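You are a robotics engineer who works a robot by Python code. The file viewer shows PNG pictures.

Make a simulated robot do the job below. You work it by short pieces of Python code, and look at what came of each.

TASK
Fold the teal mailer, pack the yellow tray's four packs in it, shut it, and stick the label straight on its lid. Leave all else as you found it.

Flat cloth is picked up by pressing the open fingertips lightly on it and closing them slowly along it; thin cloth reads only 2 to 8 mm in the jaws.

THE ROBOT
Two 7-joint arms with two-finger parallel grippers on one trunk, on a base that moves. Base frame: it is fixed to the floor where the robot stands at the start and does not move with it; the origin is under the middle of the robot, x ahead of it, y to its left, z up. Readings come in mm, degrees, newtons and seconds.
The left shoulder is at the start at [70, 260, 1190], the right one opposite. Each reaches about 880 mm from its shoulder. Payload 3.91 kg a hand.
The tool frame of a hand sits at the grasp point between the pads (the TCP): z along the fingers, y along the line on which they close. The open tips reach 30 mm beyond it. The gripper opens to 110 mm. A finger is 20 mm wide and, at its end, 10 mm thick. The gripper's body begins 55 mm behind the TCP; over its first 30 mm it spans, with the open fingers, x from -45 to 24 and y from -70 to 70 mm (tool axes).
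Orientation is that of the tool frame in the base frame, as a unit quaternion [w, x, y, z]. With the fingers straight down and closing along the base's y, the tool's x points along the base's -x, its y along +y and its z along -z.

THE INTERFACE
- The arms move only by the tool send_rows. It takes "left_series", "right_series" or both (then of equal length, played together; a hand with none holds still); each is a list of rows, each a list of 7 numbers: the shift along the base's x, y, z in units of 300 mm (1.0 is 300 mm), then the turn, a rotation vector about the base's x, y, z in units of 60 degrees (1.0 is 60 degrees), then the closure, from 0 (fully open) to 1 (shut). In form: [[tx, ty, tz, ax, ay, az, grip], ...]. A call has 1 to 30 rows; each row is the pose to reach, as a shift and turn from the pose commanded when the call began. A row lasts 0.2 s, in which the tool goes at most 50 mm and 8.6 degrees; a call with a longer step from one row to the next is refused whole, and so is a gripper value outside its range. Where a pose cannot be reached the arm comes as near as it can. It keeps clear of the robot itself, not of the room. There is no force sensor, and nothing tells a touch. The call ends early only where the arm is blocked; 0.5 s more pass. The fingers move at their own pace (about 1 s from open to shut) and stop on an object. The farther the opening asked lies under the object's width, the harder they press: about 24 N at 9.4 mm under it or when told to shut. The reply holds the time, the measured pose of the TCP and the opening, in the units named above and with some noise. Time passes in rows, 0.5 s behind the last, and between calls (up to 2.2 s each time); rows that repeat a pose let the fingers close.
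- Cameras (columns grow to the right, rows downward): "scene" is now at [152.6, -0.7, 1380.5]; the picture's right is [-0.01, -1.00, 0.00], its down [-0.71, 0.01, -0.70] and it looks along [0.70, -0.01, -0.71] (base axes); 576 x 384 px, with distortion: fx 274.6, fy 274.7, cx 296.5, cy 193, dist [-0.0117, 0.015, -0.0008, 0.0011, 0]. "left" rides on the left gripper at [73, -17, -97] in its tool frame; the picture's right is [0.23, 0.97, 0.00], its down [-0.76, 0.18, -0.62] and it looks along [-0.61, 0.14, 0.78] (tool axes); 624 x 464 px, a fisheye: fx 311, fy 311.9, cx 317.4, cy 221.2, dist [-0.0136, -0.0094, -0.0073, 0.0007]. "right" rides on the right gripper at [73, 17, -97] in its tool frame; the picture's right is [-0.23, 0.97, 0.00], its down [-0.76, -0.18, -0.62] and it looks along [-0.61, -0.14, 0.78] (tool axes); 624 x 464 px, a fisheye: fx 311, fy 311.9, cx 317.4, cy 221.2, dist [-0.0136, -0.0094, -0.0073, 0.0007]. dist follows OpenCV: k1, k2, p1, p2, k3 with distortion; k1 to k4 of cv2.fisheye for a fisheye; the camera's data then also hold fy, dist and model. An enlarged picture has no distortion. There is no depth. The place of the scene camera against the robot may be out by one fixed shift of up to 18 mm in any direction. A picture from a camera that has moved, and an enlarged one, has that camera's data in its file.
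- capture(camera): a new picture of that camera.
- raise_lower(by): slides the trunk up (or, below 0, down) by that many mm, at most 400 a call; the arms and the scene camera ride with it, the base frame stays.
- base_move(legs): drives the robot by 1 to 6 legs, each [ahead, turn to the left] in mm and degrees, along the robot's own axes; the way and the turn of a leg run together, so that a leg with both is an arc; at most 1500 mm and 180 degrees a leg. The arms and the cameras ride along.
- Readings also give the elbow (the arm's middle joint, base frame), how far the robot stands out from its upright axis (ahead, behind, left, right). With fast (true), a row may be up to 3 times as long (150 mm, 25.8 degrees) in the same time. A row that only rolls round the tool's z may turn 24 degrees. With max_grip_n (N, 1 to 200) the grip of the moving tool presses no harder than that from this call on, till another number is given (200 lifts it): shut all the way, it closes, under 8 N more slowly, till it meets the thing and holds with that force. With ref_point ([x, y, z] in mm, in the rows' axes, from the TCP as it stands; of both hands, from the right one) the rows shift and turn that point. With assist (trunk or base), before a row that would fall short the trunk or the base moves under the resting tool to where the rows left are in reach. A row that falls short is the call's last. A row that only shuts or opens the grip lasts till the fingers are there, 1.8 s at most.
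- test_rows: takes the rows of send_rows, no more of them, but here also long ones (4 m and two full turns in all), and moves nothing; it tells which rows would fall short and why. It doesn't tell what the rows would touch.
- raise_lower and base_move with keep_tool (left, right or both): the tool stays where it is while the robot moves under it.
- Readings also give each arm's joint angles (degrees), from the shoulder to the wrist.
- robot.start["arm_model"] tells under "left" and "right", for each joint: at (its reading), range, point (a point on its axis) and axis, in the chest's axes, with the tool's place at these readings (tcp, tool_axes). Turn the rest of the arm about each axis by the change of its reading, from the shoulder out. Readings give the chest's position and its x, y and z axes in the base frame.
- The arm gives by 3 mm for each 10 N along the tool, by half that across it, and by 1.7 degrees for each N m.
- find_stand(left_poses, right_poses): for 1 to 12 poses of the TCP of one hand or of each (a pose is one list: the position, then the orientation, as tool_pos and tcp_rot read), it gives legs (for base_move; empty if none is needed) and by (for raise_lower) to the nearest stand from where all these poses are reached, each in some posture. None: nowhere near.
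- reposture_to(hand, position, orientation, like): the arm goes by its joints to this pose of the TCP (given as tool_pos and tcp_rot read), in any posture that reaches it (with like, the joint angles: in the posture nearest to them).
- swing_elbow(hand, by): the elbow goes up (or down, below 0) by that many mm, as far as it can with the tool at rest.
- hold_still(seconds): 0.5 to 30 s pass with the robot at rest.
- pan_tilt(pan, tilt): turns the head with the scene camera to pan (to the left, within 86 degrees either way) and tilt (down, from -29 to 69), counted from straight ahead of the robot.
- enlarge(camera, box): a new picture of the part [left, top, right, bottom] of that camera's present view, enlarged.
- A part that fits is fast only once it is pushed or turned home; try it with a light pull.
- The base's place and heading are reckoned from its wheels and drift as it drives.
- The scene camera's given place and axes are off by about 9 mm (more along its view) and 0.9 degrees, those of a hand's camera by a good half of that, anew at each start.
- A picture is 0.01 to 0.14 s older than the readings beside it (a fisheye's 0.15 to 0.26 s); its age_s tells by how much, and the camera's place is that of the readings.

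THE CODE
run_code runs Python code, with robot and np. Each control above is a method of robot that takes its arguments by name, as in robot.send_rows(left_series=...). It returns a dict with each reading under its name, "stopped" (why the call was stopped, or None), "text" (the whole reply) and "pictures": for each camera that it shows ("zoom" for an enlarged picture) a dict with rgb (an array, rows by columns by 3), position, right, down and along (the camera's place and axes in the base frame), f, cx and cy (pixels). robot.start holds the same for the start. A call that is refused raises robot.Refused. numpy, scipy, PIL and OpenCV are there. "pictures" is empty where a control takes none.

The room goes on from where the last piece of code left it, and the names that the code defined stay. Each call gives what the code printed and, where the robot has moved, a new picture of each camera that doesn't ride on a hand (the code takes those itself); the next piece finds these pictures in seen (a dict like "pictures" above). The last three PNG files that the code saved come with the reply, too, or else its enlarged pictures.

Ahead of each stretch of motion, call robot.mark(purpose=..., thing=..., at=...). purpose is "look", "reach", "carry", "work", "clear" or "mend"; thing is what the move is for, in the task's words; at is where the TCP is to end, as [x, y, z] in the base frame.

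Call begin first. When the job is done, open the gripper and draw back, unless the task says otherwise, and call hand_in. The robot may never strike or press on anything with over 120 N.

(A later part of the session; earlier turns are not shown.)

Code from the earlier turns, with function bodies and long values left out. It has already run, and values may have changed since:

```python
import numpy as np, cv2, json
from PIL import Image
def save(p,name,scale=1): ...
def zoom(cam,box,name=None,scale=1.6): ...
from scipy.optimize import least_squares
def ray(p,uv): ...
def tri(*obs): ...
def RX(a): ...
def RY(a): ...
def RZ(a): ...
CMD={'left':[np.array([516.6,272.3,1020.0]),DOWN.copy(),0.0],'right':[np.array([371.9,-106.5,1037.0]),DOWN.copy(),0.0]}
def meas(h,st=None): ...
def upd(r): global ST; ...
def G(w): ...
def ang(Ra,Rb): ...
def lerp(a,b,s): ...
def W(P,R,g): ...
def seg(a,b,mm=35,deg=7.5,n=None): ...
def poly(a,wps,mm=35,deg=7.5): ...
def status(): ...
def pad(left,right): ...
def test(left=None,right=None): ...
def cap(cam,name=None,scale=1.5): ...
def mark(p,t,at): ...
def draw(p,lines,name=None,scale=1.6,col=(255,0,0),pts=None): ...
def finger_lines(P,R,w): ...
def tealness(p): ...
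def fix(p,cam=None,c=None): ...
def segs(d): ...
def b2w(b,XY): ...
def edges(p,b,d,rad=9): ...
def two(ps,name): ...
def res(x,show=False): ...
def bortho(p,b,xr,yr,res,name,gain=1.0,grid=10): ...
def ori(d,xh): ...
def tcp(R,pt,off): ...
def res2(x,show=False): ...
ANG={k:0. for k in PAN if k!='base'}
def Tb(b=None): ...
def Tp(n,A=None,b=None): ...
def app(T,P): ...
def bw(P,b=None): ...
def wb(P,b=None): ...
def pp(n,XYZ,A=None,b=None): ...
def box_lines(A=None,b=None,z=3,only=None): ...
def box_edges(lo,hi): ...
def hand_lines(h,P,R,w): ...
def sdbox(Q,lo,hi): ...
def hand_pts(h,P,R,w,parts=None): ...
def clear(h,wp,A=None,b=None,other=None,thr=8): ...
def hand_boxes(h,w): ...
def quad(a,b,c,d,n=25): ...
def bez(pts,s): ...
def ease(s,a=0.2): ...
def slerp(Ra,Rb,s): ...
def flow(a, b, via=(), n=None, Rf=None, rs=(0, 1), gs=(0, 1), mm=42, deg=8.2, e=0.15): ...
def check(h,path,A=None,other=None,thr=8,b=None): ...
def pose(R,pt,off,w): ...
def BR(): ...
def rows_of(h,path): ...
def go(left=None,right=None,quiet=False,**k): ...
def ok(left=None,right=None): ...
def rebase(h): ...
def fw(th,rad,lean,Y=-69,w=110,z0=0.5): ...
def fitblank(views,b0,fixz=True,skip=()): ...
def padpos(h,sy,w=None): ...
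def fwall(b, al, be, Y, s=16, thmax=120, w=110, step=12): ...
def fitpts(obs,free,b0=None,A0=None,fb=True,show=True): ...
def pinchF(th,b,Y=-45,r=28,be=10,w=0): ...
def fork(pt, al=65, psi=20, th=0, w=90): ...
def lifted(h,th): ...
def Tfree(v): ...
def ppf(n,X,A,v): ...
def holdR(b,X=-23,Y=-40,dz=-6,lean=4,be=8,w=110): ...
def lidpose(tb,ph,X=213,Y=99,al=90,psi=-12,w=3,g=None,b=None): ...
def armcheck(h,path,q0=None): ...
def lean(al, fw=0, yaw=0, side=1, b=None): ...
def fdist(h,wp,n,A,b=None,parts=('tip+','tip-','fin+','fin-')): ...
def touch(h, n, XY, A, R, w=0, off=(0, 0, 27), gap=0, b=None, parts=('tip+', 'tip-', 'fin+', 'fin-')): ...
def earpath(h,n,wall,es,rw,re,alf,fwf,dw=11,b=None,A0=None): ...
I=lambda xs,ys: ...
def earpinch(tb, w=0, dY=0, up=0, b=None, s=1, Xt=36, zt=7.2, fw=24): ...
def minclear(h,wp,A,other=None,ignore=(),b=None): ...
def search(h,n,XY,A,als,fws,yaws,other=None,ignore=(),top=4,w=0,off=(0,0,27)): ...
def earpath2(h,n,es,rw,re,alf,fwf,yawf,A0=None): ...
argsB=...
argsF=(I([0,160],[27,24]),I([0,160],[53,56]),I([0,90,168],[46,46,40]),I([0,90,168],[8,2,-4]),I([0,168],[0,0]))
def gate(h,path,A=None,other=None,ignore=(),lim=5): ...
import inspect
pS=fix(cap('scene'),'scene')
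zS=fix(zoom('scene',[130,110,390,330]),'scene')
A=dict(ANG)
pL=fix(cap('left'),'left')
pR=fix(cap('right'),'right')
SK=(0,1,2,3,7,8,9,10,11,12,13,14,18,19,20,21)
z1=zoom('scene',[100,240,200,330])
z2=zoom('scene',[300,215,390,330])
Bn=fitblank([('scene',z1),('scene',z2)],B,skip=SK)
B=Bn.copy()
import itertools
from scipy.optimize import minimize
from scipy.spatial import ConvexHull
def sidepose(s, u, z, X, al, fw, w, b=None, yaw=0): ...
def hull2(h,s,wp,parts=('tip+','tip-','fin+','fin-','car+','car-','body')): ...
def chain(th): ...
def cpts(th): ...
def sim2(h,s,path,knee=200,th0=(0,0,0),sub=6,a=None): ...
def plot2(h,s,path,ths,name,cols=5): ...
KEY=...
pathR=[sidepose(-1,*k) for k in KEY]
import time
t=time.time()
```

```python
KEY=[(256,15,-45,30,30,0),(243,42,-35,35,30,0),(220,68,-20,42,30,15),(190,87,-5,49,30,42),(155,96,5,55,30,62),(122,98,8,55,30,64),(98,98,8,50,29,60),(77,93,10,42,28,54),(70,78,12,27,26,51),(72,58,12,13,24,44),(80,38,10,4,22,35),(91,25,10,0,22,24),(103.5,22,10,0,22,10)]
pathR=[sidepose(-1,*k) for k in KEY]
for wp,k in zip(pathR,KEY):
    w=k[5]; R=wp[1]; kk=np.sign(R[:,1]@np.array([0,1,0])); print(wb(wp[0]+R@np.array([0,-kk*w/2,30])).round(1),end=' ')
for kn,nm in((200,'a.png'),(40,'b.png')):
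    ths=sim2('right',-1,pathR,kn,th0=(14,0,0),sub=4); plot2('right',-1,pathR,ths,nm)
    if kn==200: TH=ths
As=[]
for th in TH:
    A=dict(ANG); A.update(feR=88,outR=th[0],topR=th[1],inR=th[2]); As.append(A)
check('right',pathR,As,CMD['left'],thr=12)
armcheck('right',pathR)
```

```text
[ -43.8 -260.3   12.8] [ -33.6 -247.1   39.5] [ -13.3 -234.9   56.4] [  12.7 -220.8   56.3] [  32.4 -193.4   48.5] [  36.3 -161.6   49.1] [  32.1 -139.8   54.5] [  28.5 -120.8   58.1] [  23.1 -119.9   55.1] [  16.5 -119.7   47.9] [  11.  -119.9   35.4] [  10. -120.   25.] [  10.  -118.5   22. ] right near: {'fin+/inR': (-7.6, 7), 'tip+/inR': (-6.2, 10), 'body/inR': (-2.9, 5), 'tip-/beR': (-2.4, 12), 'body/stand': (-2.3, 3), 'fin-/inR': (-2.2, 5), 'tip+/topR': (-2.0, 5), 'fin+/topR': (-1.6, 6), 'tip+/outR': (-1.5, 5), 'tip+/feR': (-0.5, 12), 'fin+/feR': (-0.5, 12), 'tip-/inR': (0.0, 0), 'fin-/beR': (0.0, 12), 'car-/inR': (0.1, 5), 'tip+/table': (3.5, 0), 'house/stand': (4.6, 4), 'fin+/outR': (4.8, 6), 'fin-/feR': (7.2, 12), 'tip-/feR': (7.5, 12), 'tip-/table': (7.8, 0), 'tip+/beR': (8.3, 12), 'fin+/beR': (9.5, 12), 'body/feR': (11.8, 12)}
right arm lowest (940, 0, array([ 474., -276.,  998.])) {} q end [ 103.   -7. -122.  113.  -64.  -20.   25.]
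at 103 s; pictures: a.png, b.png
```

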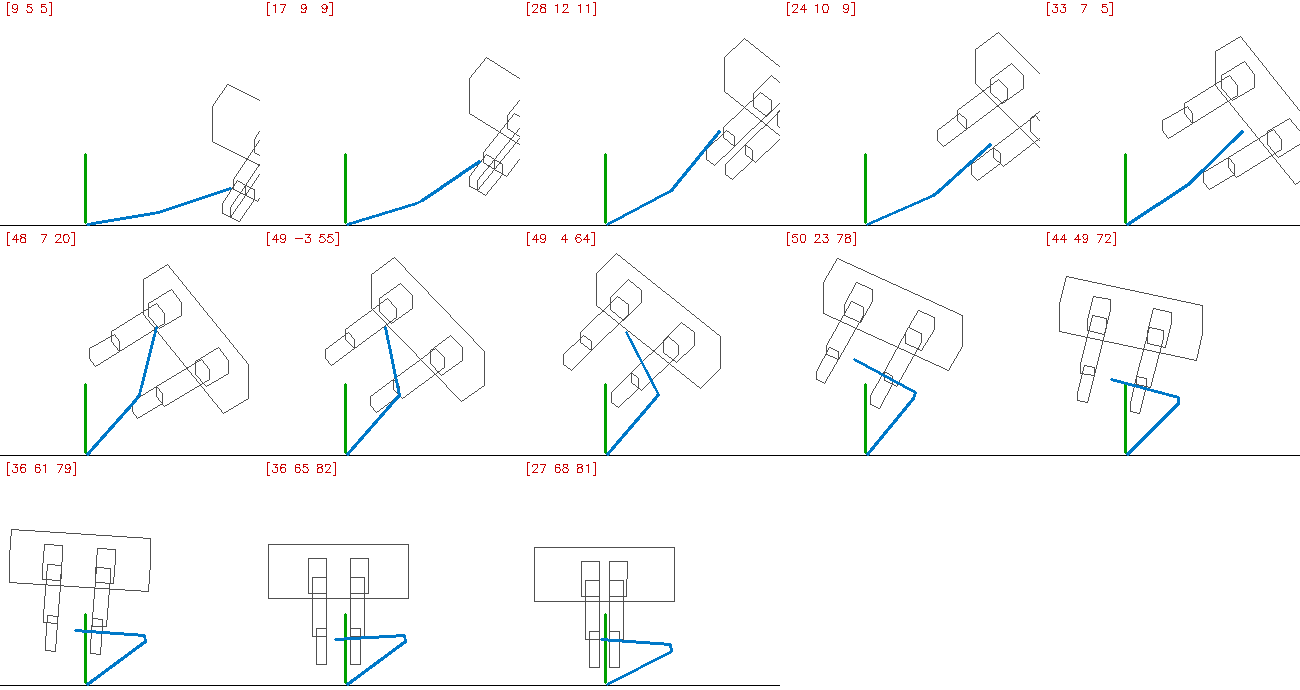

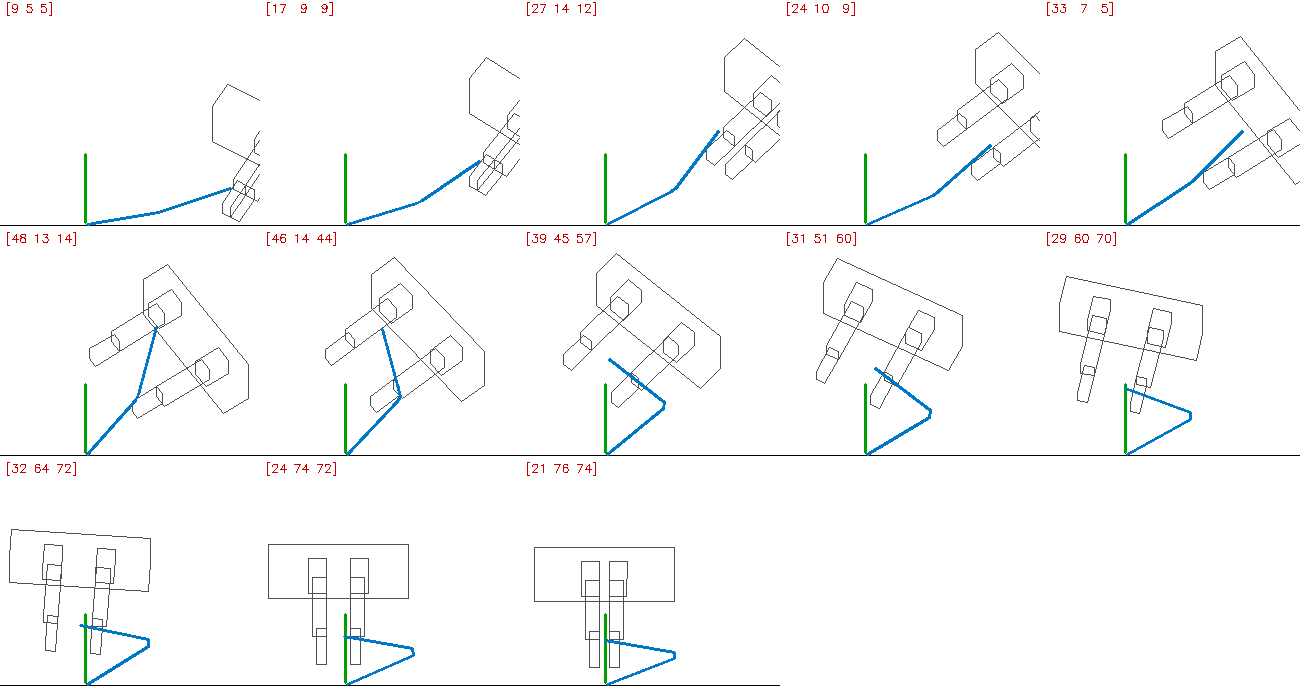

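```python
KEY=[(256,15,-45,30,30,0),(240,40,-38,33,30,0),(212,62,-25,37,30,0),(178,76,-8,42,30,0),(146,84,5,48,30,14),(124,91,10,52,30,36),(102,96,10,52,29,53),(79,92,10,43,28,54),(70,78,12,27,26,51),(72,58,12,13,24,44),(80,38,10,4,22,35),(91,25,10,0,22,24),(103.5,22,10,0,22,10)]
pathR=[sidepose(-1,*k) for k in KEY]
for wp,k in zip(pathR,KEY):
    w=k[5]; R=wp[1]; kk=np.sign(R[:,1]@np.array([0,1,0])); print(wb(wp[0]+R@np.array([0,-kk*w/2,30])).round(1),end=' ')
for kn,nm in((200,'a.png'),(20,'b.png')):
    ths=sim2('right',-1,pathR,kn,th0=(14,0,0),sub=5); plot2('right',-1,pathR,ths,nm)
    if kn==200: TH=ths
As=[]
for th in TH:
    A=dict(ANG); A.update(feR=88,outR=th[0],topR=th[1],inR=th[2]); As.append(A)
check('right',pathR,As,CMD['left'],thr=16)
armcheck('right',pathR)
```

```text
[ -43.8 -260.3   12.8] [ -36.6 -244.2   37.6] [ -23.5 -216.    59.4] [  -6.3 -181.7   73.1] [  12.1 -158.7   71.8] [  26.2 -149.2   63. ] [  32.2 -137.7   56. ] [  28.9 -122.1   56.5] [  23.1 -119.9   55.1] [  16.5 -119.7   47.9] [  11.  -119.9   35.4] [  10. -120.   25.] [  10.  -118.5   22. ] right near: {'tip-/beR': (-2.4, 12), 'tip+/feR': (-0.5, 12), 'fin+/feR': (-0.5, 12), 'fin+/outR': (-0.2, 12), 'fin+/topR': (-0.2, 12), 'tip-/inR': (-0.1, 12), 'tip+/outR': (-0.1, 12), 'fin-/inR': (-0.0, 1), 'fin-/beR': (0.0, 12), 'fin-/topR': (0.7, 12), 'tip-/topR': (3.0, 5), 'tip+/table': (3.5, 0), 'tip+/topR': (5.3, 9), 'body/stand': (5.9, 1), 'fin+/inR': (6.3, 12), 'tip+/inR': (6.7, 12), 'tip-/outR': (7.1, 12), 'fin-/outR': (7.1, 12), 'fin-/feR': (7.2, 12), 'tip-/feR': (7.5, 12), 'tip-/table': (7.8, 0), 'tip+/beR': (8.3, 12), 'body/topR': (8.9, 12), 'body/inR': (8.9, 12), 'body/outR': (9.0, 12), 'fin+/beR': (9.5, 12), 'body/feR': (11.8, 12), 'car+/topR': (14.5, 12), 'car-/topR': (14.5, 12), 'car-/inR':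 (14.5, 12), 'car+/outR': (14.6, 12), 'tip+/base': (15.3, 12), 'tip-/base': (15.3, 12)}
right arm lowest (940, 0, array([ 474., -276.,  998.])) {} q end [ 103.   -7. -122.  113.  -64.  -20.   25.]
at 103 s; pictures: a.png, b.png
```

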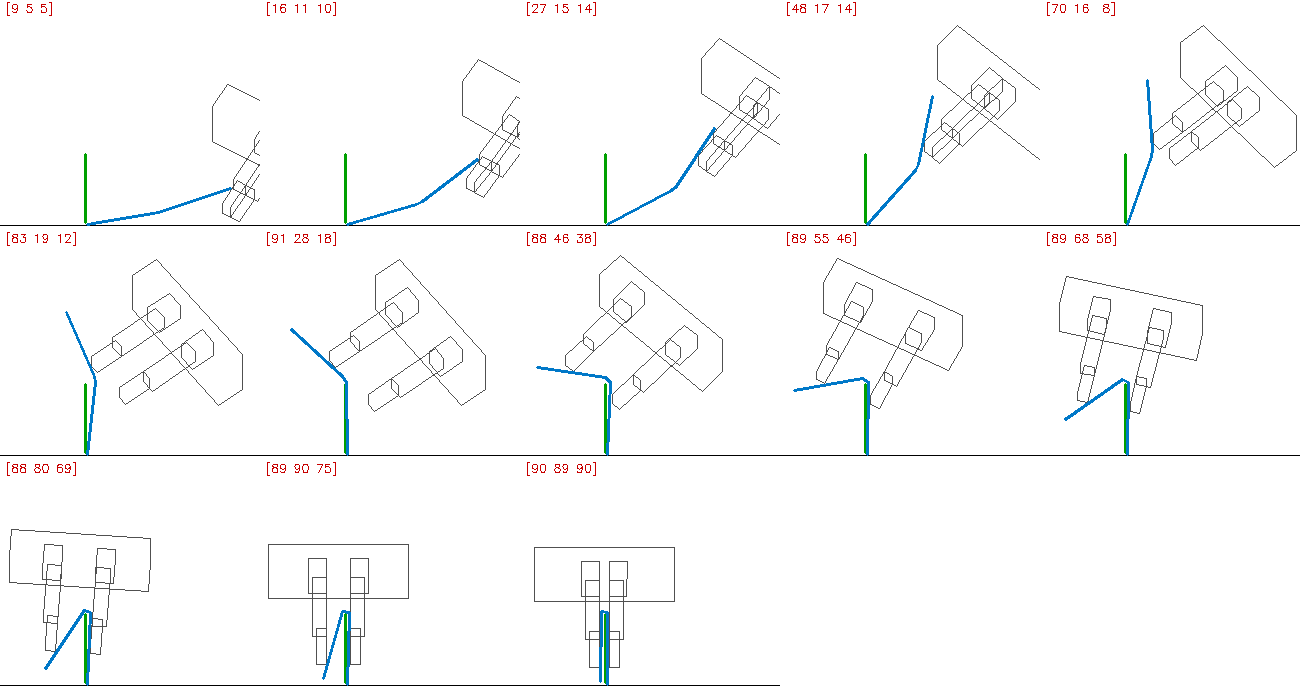

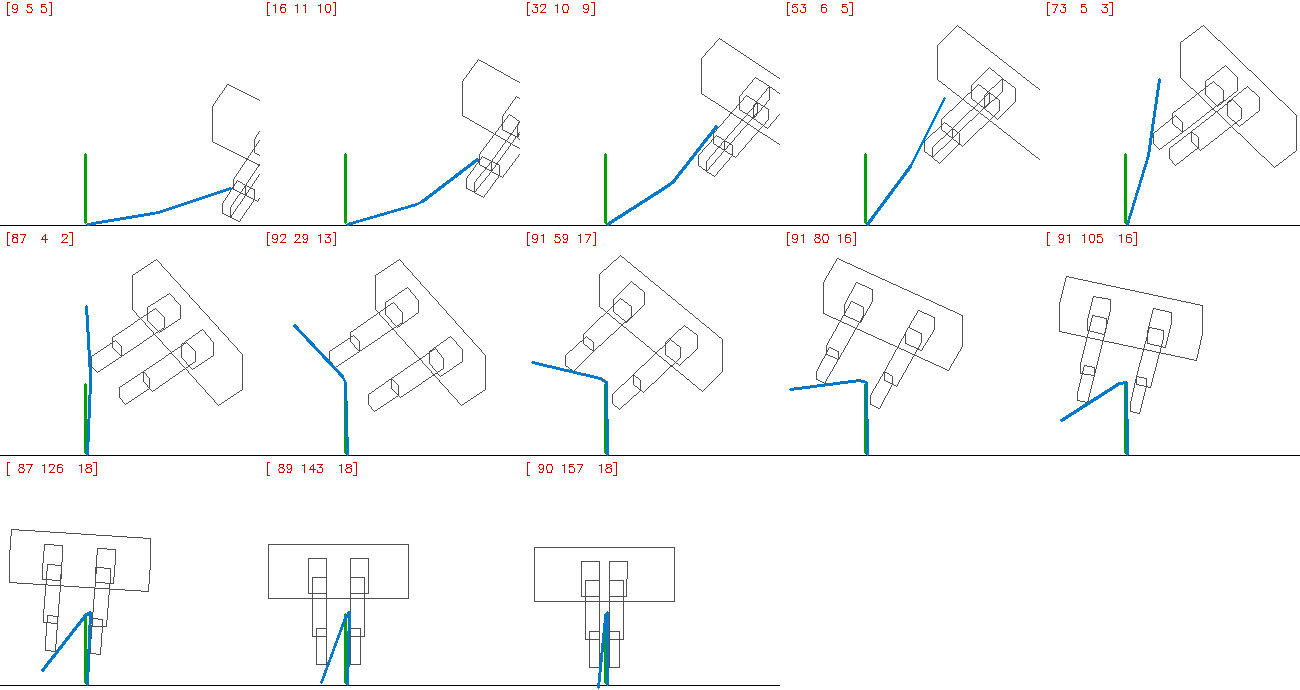

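```python
es=[150,132,114,96,78]
rel,As=earpath2('right','feR',es,*argsF)
wait=sidepose(-1,283,15,-54,28,36,0)
print(wb(rel[-1][0]+rel[-1][1][:,2]*30), wb(wait[0]+wait[1][:,2]*30))
via=[rel[-1][0]+RZ(B[2])@np.array([8,-70,12.]), wait[0]+RZ(B[2])@np.array([0,-2,40.])]
out=flow(rel[-1],wait,via,mm=36,rs=(0,0.8))
A=dict(ANG); A['feR']=80
print(len(out)); check('right',out,A,CMD['left'],thr=18); armcheck('right',rel+out)
path=poly(CMD['right'],rel)+out
print(len(path))
good=ok(None,path) and gate('right',out[1:],A,CMD['left'],ignore=('table',),lim=5)
print(good)
if good:
    mark('clear','front-right ear of the teal mailer',rel[-1][0]) 
    mark('reach','right side flap of the teal mailer',wait[0])
    go(right=path)
    ANG['feR']=85
    zS=fix(zoom('scene',[130,110,430,340]),'scene'); draw(zS,box_lines(),'a.png')
    pR=fix(cap('right'),'right'); draw(pR,box_lines(),'b.png')
```

```text
[ -27.7 -136.4   30.1] [ -52.6 -287.4   13.1]
7
right near: {'body/stand': (1.6, 2), 'tip+/table': (3.4, 6), 'tip-/table': (7.2, 6), 'tip-/inR': (15.1, 6)}
right arm lowest (932, 11, array([ 447., -297.,  990.])) {} q end [  76.   61. -120.  138.   -7.  -42.  -68.]
12
every row is in reach
TOO NEAR right {'body/stand': (1.6, 1)}
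False
at 103 s; pictures: scene
```

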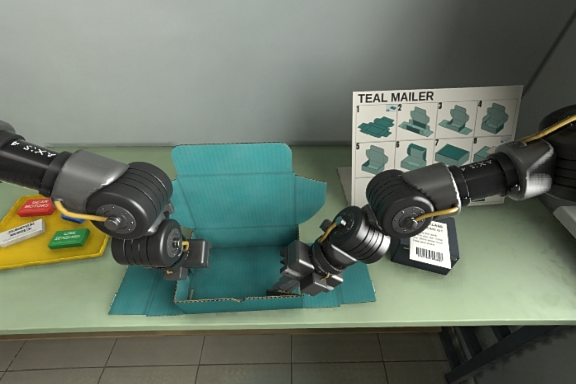

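```python
via=[rel[-1][0]+RZ(B[2])@np.array([-22,-45,12.]), wait[0]+RZ(B[2])@np.array([-12,-2,36.])]
out=flow(rel[-1],wait,via,mm=36,rs=(0,0.72))
A=dict(ANG); A['feR']=80
print(len(out)); check('right',out,A,CMD['left'],thr=18); armcheck('right',rel+out)
path=poly(CMD['right'],rel)+out
good=ok(None,path) and gate('right',out,A,CMD['left'],ignore=('table',),lim=9)
print(good,len(path))
if good:
    mark('reach','right side flap of the teal mailer',wait[0])
    go(right=path)
    ANG['feR']=85
    zS=fix(zoom('scene',[130,110,430,340]),'scene'); draw(zS,box_lines(),'a.png')
    pR=fix(cap('right'),'right'); draw(pR,box_lines(),'b.png')
```

```text
7
right near: {'tip+/table': (3.4, 6), 'tip-/table': (7.2, 6), 'tip-/inR': (15.1, 6), 'tip-/feR': (15.5, 0)}
right arm lowest (932, 11, array([ 446., -297.,  990.])) {} q end [  75.   61. -118.  138.   -8.  -42.  -67.]
every row is in reach
True 12
left P [619.2 216.  854.2] err [1.5 0.9 4.4] rot err [-0.1 -0.7  0.1] w 2.5 q [99, 28, -124, 126, -62, -33, 4]
right P [ 542.  -202.   854.8] err [0.  2.5 0.3] rot err [ 0.2 -0.4 -0.1] w 0.0 q [74, 61, -117, 138, -8, -43, -68]
chest [142.8, 1.6, 1188.7] t 106.3
at 106 s; pictures: scene, a.png, b.png
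```

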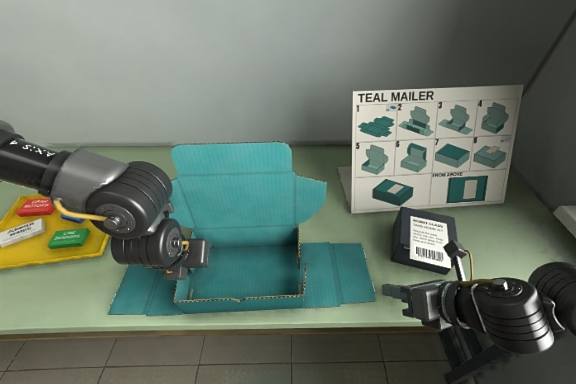

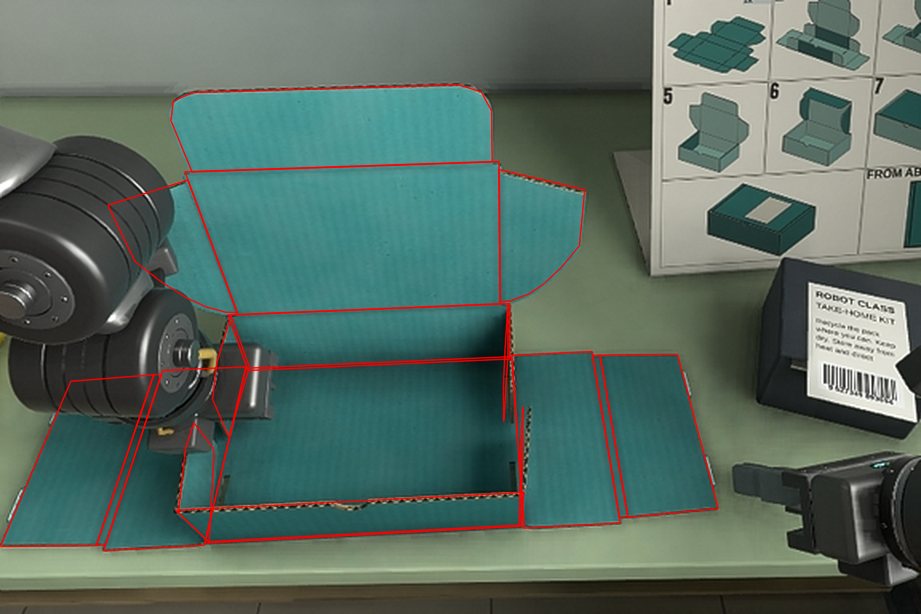

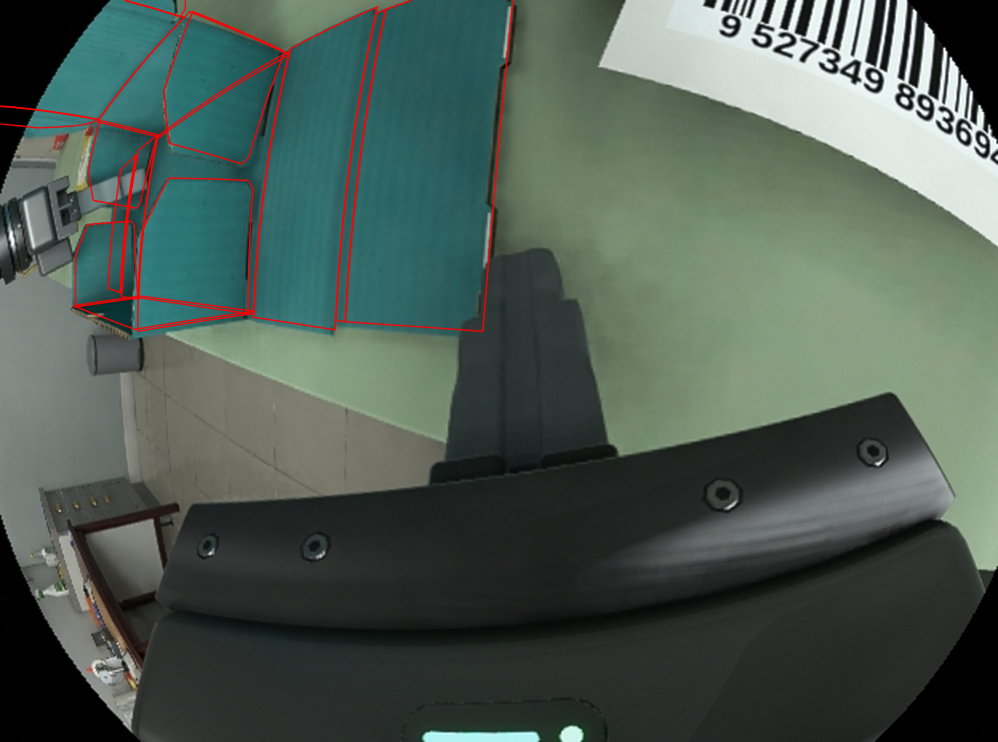

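```python
ANG['feR']=81
LabR2=pR; LabS2=fix(zoom('scene',[385,195,475,285]),'scene')
Lanchor=[CMD['left'][0].copy(),CMD['left'][1].copy(),CMD['left'][2]]
def rolled(wp,deg,s,dz,b=None):
    # tilt about the side crease on side s so that the other side rises
    b=B if b is None else b
    C=bw((0,s*117,0),b); Rr=RZ(b[2])@RX(-s*deg)@RZ(-b[2])
    return W(C+Rr@(wp[0]-C)+[0,0,dz],Rr@wp[1],wp[2])
pl=[rolled(Lanchor,0,1,4.5),rolled(Lanchor,2.8,1,5.5),rolled(Lanchor,5.5,1,6)]
if ok(pl):
    mark('work','tilt the teal mailer to free its right flap',pl[-1][0])
    go(left=pl)
    zS=fix(zoom('scene',[130,110,430,340]),'scene'); draw(zS,box_lines(),'a.png')
    pR=fix(cap('right'),'right'); draw(pR,box_lines(),'b.png')
```

```text
every row is in reach
left P [619.3 219.2 855.9] err [1.7 1.3 0.1] rot err [ 0.2  0.2 -0. ] w 2.5 q [98, 34, -122, 126, -57, -32, -3]
right P [ 542.3 -202.1  854.4] err [ 0.3  2.4 -0.1] rot err [ 0.2 -0.2 -0.2] w 0.0 q [74, 61, -117, 139, -8, -43, -68]
chest [145.9, 1.2, 1187.9] t 107.4
at 107 s; pictures: scene, a.png, b.png
```

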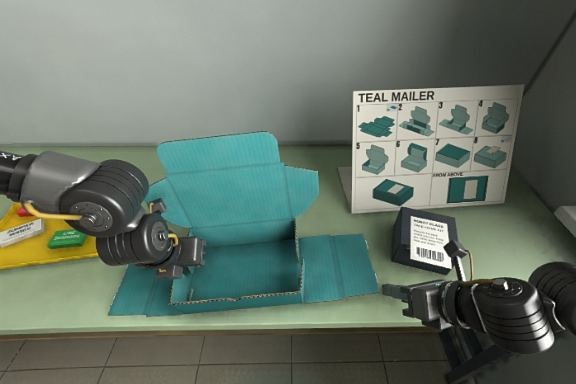

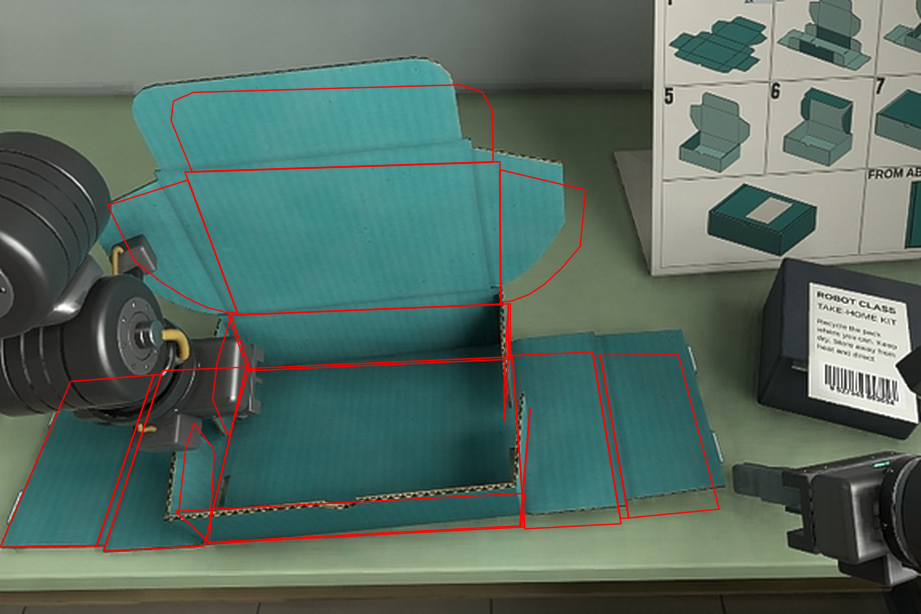

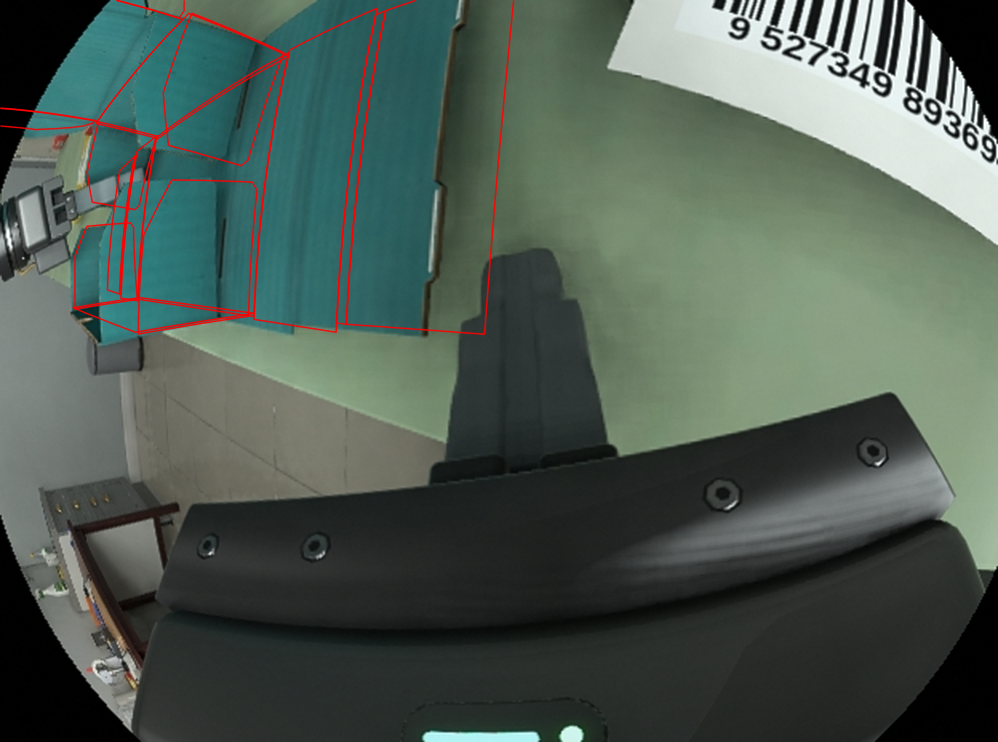

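```python
px=lambda u,v,s=1.6:np.array([(u+0.5)/s-0.5,(v+0.5)/s-0.5])
try:
    c=tri([(zS,px(724,486)),(pR,px(424,335))]); print(c); print(wb(c if len(np.shape(c[0]))==0 else c[0]))
except Exception as e: print(e)
KEY=[(256,15,-52,29,36,0),(240,40,-48,33,35,0),(212,62,-32,37,33,0),(178,77,-10,42,31,0),(146,86,6,48,30,15),(124,96,12,53,30,41),(102,100,12,52,29,57),(79,93,12,43,28,55),(70,78,13,27,26,51),(72,58,13,13,24,44),(80,38,12,4,22,35),(91,25,12,0,22,24),(103.5,22,12,0,22,10)]
pathR=[sidepose(-1,*k) for k in KEY]
for wp,k in zip(pathR,KEY):
    w=k[5]; R=wp[1]; kk=np.sign(R[:,1]@np.array([0,1,0])); print(wb(wp[0]+R@np.array([0,-kk*w/2,30])).round(1),end=' ')
TH=sim2('right',-1,pathR,200,th0=(14,0,0),sub=5); plot2('right',-1,pathR,TH,'a.png')
As=[]
for th in TH:
    A=dict(ANG); A.update(feR=88,outR=th[0],topR=th[1],inR=th[2]); As.append(A)
check('right',pathR[:9],As,Lanchor,thr=20)
ok(None,pathR)
```

```text
setting an array element with a sequence. The requested array has an inhomogeneous shape after 1 dimensions. The detected shape was (2,) + inhomogeneous part.
[ -50.6 -260.4   13. ] [ -46.4 -244.2   37.8] [ -30.4 -216.    59.5] [  -8.3 -181.7   74.1] [  13.4 -159.4   73.1] [  30.4 -151.7   64.2] [  35.7 -140.2   57.3] [  31.2 -122.9   56.9] [  24.1 -119.9   55.1] [  17.5 -119.7   47.9] [  13.  -119.9   35.4] [  12. -120.   25.] [  12.  -118.5   22. ] right near: {'tip-/inR': (0.0, 0), 'fin-/inR': (0.1, 1), 'tip+/outR': (0.5, 8), 'tip+/table': (3.2, 0), 'tip-/topR': (4.4, 4), 'tip+/topR': (6.4, 8), 'tip-/table': (7.2, 0), 'tip+/inR': (8.6, 3), 'tip+/beR': (8.6, 8), 'tip-/outR': (9.5, 4), 'fin+/inR': (11.9, 1), 'fin+/outR': (13.4, 8), 'fin+/topR': (13.4, 8), 'cam/wingR': (16.6, 8), 'body/stand': (18.2, 1), 'body/table': (19.3, 0)}
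every row is in reach
at 107 s; pictures: scene, a.png
```

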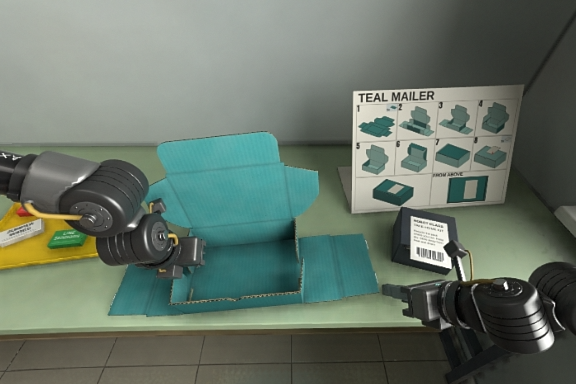

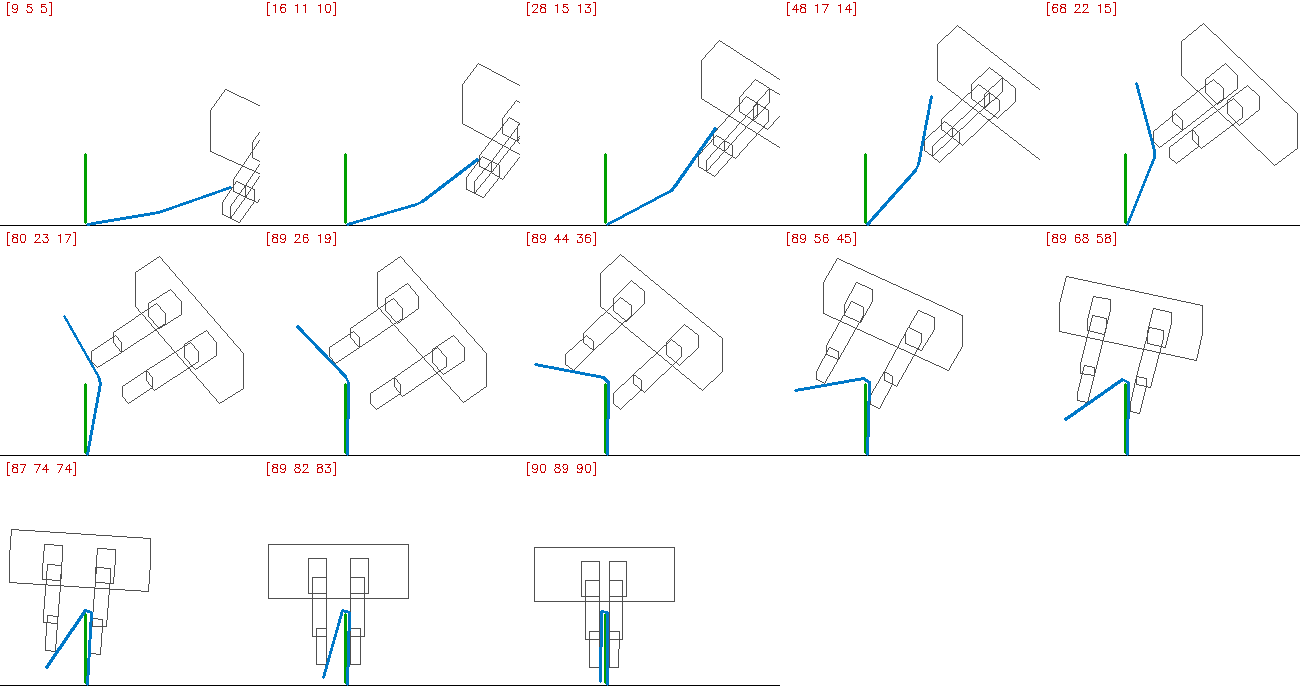

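```python
c=tri((zS,px(724,486)),(pR,px(424,335))); print(wb(c[0]),c[1])
KEY[0]=(255,15.5,-47,29,36,0); KEY[1]=(239,40,-43,32,35,0); KEY[2]=(212,62,-28,37,33,0)
pathR=[sidepose(-1,*k) for k in KEY]
pr=seg(CMD['right'],pathR[0],n=2)+seg(pathR[0],pathR[1],n=2)+seg(pathR[1],pathR[2],n=2)+seg(pathR[2],pathR[3],n=2)
L0=CMD['left']
pl=[L0,L0,L0,rolled(Lanchor,3.6,1,5.5),rolled(Lanchor,1.5,1,5),rolled(Lanchor,0,1,3),Lanchor,Lanchor]
check('right',pr,ANG,Lanchor,thr=15)
if wb(c[0])[2]>28 and ok(pl,pr):
    mark('work','fold up the right side wall of the teal mailer',pr[-1][0])
    go(pl,pr)
    A=dict(ANG); A.update(outR=TH[3][0],topR=TH[3][1],inR=TH[3][2])
    zS=fix(zoom('scene',[130,110,430,340]),'scene'); draw(zS,box_lines(A),'a.png')
    pR=fix(cap('right'),'right'); draw(pR,box_lines(A),'b.png')
    pL=fix(cap('left'),'left'); draw(pL,box_lines(A),'c.png')
```

```text
[ -68.1 -263.9   33.8] [1.6, 1.6]
right near: {'tip+/inR': (1.9, 1), 'tip+/table': (3.6, 0), 'tip-/inR': (5.0, 1), 'tip-/table': (7.4, 0), 'body/stand': (14.2, 4)}
every row is in reach
left P [618.6 218.1 853.6] err [0.9 3.  3.8] rot err [-0.1 -0.4  0.7] w 2.5 q [99, 28, -124, 125, -63, -32, 5]
right P [ 584.1 -102.3  914.5] err [-2.9  0.9  1.3] rot err [-0.  -0.1 -0.1] w 0.0 q [87, 46, -115, 132, -16, -28, -45]
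chest [143.6, 1.0, 1188.0] t 109.5
at 110 s; pictures: scene, a.png, b.png, c.png
```

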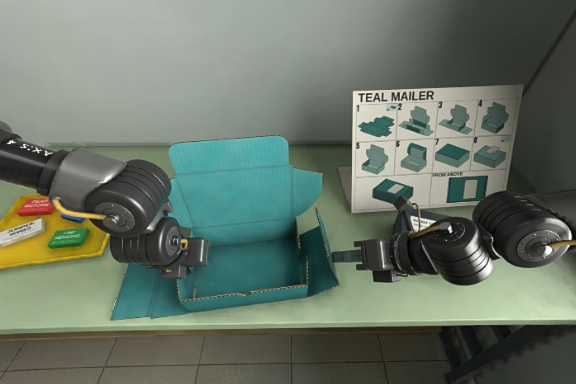

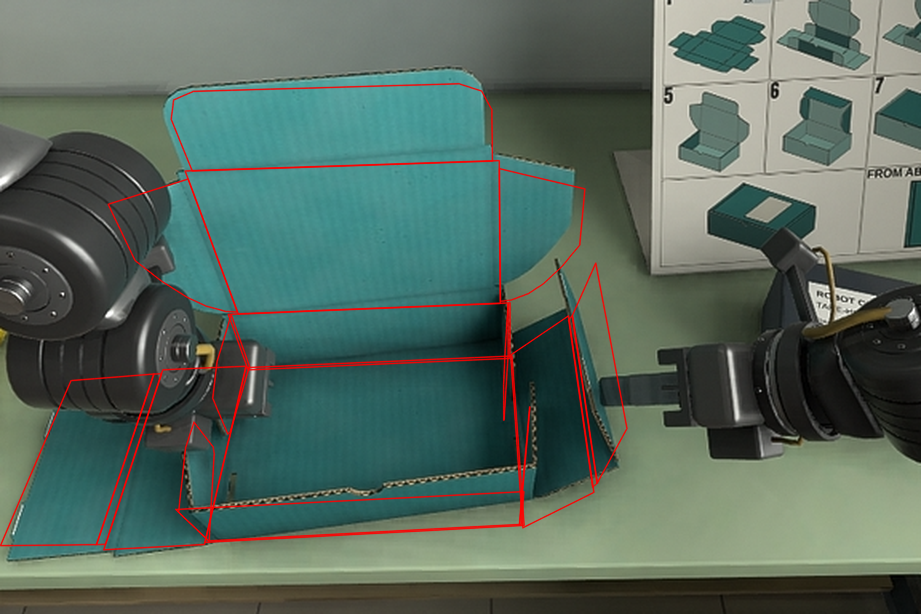

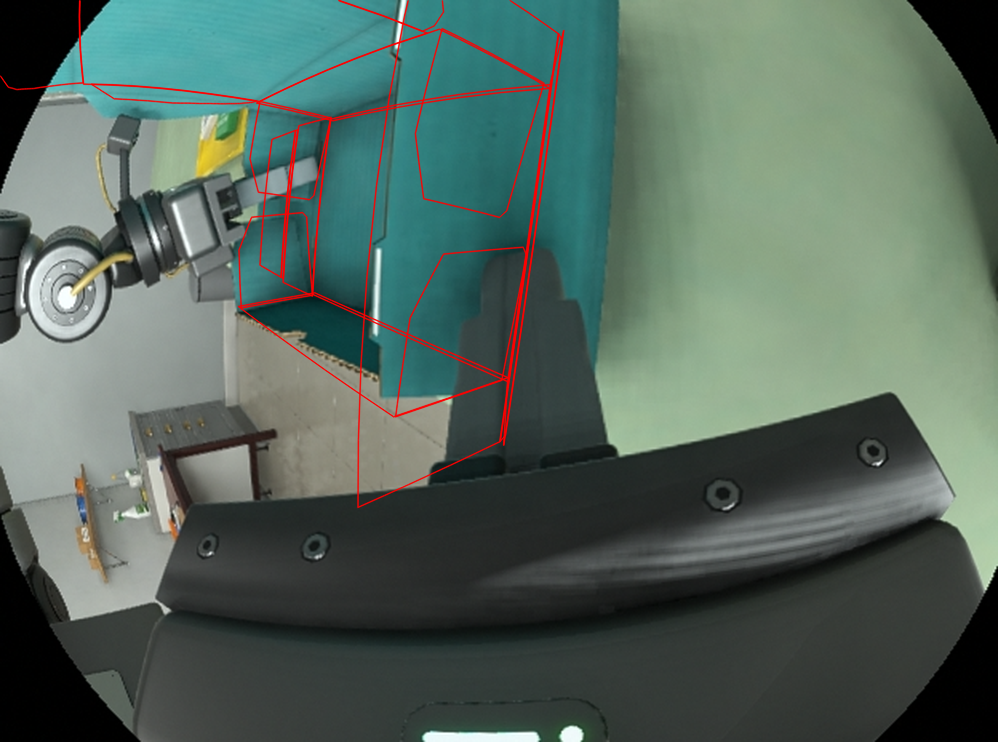

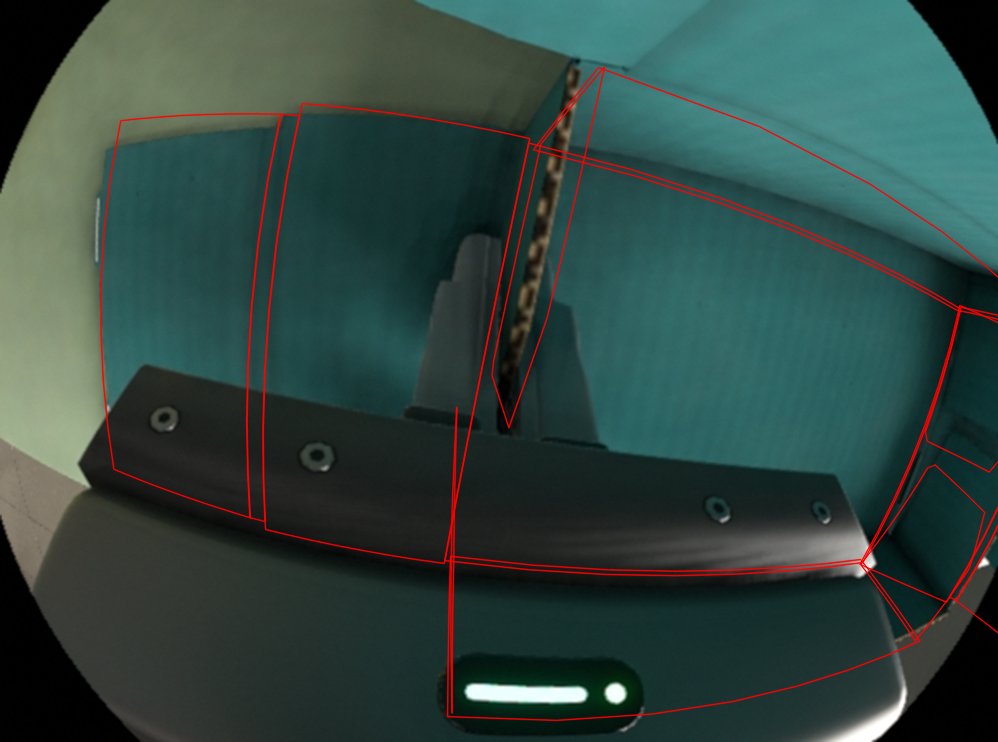

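```python
def Tb(b=None):
    b=B if b is None else b
    T=np.eye(4); T[:3,:3]=RZ(b[2]); T[:3,3]=[b[0],b[1],b[3]-3]
    if len(b)>4: T[:3,:3]=RZ(b[2])@RX(b[4])@RY(b[5]); T[2,3]+=b[6]
    return T
def fit6(obs,free,b0,A0,prior=0.15):
    b0=np.r_[b0,np.zeros(7-len(b0))]
    def un(v):
        A=dict(A0); A.update(zip(free,v[6:])); return np.r_[v[:3],b0[3],v[3:6]],A
    def f(v):
        b,A=un(v); r=[np.cross(pp(n,X,A,b)-p['position'],ray(p,uv)[0]) for p,n,X,uv in obs]
        zs=bw([(75,117,0),(-75,117,0),(75,-117,0),(-75,-117,0)],b)[:,2]-820
        return np.concatenate(r+[[zs.min()*2],np.minimum(zs,0)*2,prior*(v[6:]-[A0[k] for k in free])*0.3])
    s=least_squares(f,np.r_[b0[:3],b0[4:7],[A0[k] for k in free]],loss='soft_l1'); b,A=un(s.x)
    print('b',np.round(b,1),{k:round(float(A[k]),1) for k in free},'res',np.linalg.norm(s.fun[:3*len(obs)].reshape(-1,3),axis=1).round(1))
    print('corner z',(bw([(75,117,0),(-75,117,0),(75,-117,0),(-75,-117,0)],b)[:,2]-820).round(1))
    return b,A
z1=fix(zoom('scene',[100,240,220,330],'a.png'),'scene'); z2=fix(zoom('scene',[250,195,370,315],'b.png'),'scene')
```

```text
at 110 s; pictures: a.png, b.png
```

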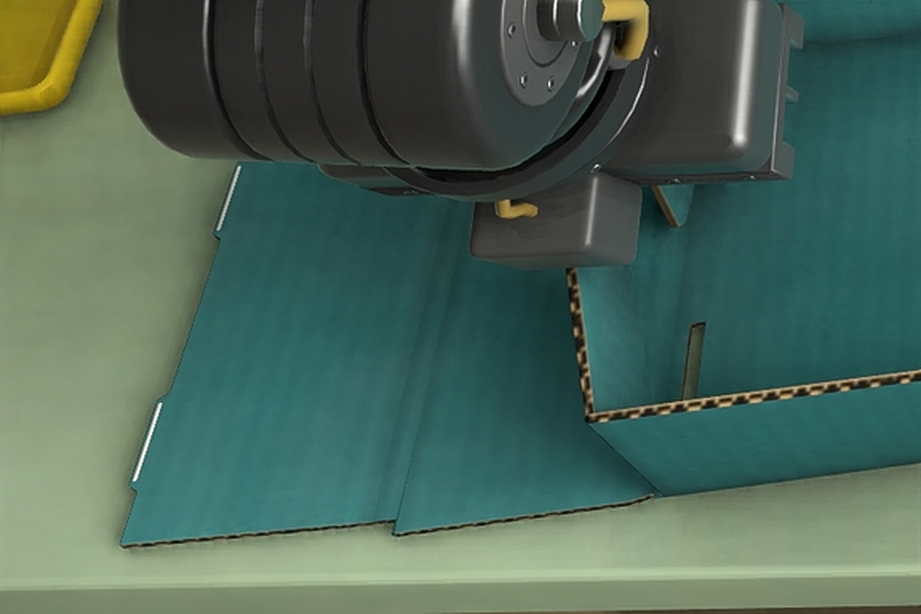

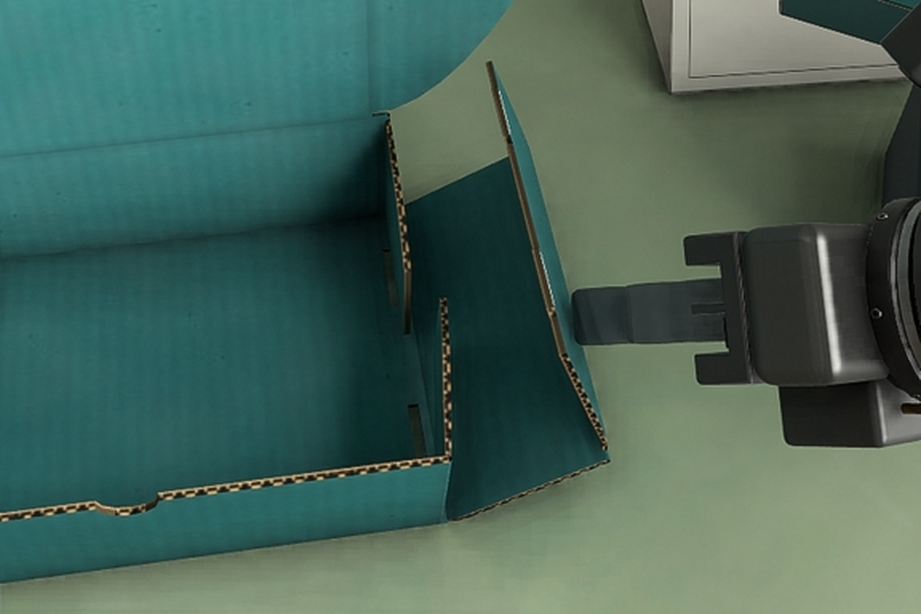

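```python
obs=[(z1,'inL',(-70,265,3),px(121,544)),(z1,'outL',(-77,189,3),px(393,534)),(z1,'front',(-146.3,115,1.5),px(590,417)),(z1,'front',(-75.5,115,0),px(660,496)),
(z2,'front',(-146.3,-115,1.5),px(448,459)),(z2,'front',(-75.5,-115,0),px(446,521)),(z2,'outR',(-77,-189,1.5),px(607,461)),(z2,'inR',(-70,-265,1.5),px(564,353)),(z2,'inR',(70,-265,1.5),px(490,63)),(z2,'back',(146.5,-115,1.5),px(388,114)),
(zS,'wingR',(266,-168.7,3),px(573,169)),(pR,'inR',(-70,-265,0),px(380,397)),(z2,'feR',(-128.5,-186,1.5),px(443,298)),(z2,'beR',(82,-186,1.5),px(407,333))]
A0=dict(ANG); A0.update(outR=48,topR=22,inR=22,outL=-1)
b7,A7=fit6(obs,['front','back','outL','outR','topR','inR','feR','beR'],np.r_[B[:2],7,B[3]],A0)
draw(zS,box_lines(A7,b7),'a.png'); draw(pR,box_lines(A7,b7),'b.png')
```

```text
b [609.1  96.2   6.5 823.   -0.4   0.7   1.7] {'front': 82.4, 'back': 86.6, 'outL': -0.5, 'outR': 30.7, 'topR': 32.1, 'inR': 48.1, 'feR': 82.1, 'beR': 91.7} res [0.4 0.4 1.8 1.1 0.2 2.7 0.5 0.4 1.  1.4 1.  0.5 0.  0.1]
corner z [-0.1  1.9  1.4  3.4]
at 110 s; pictures: a.png, b.png
```

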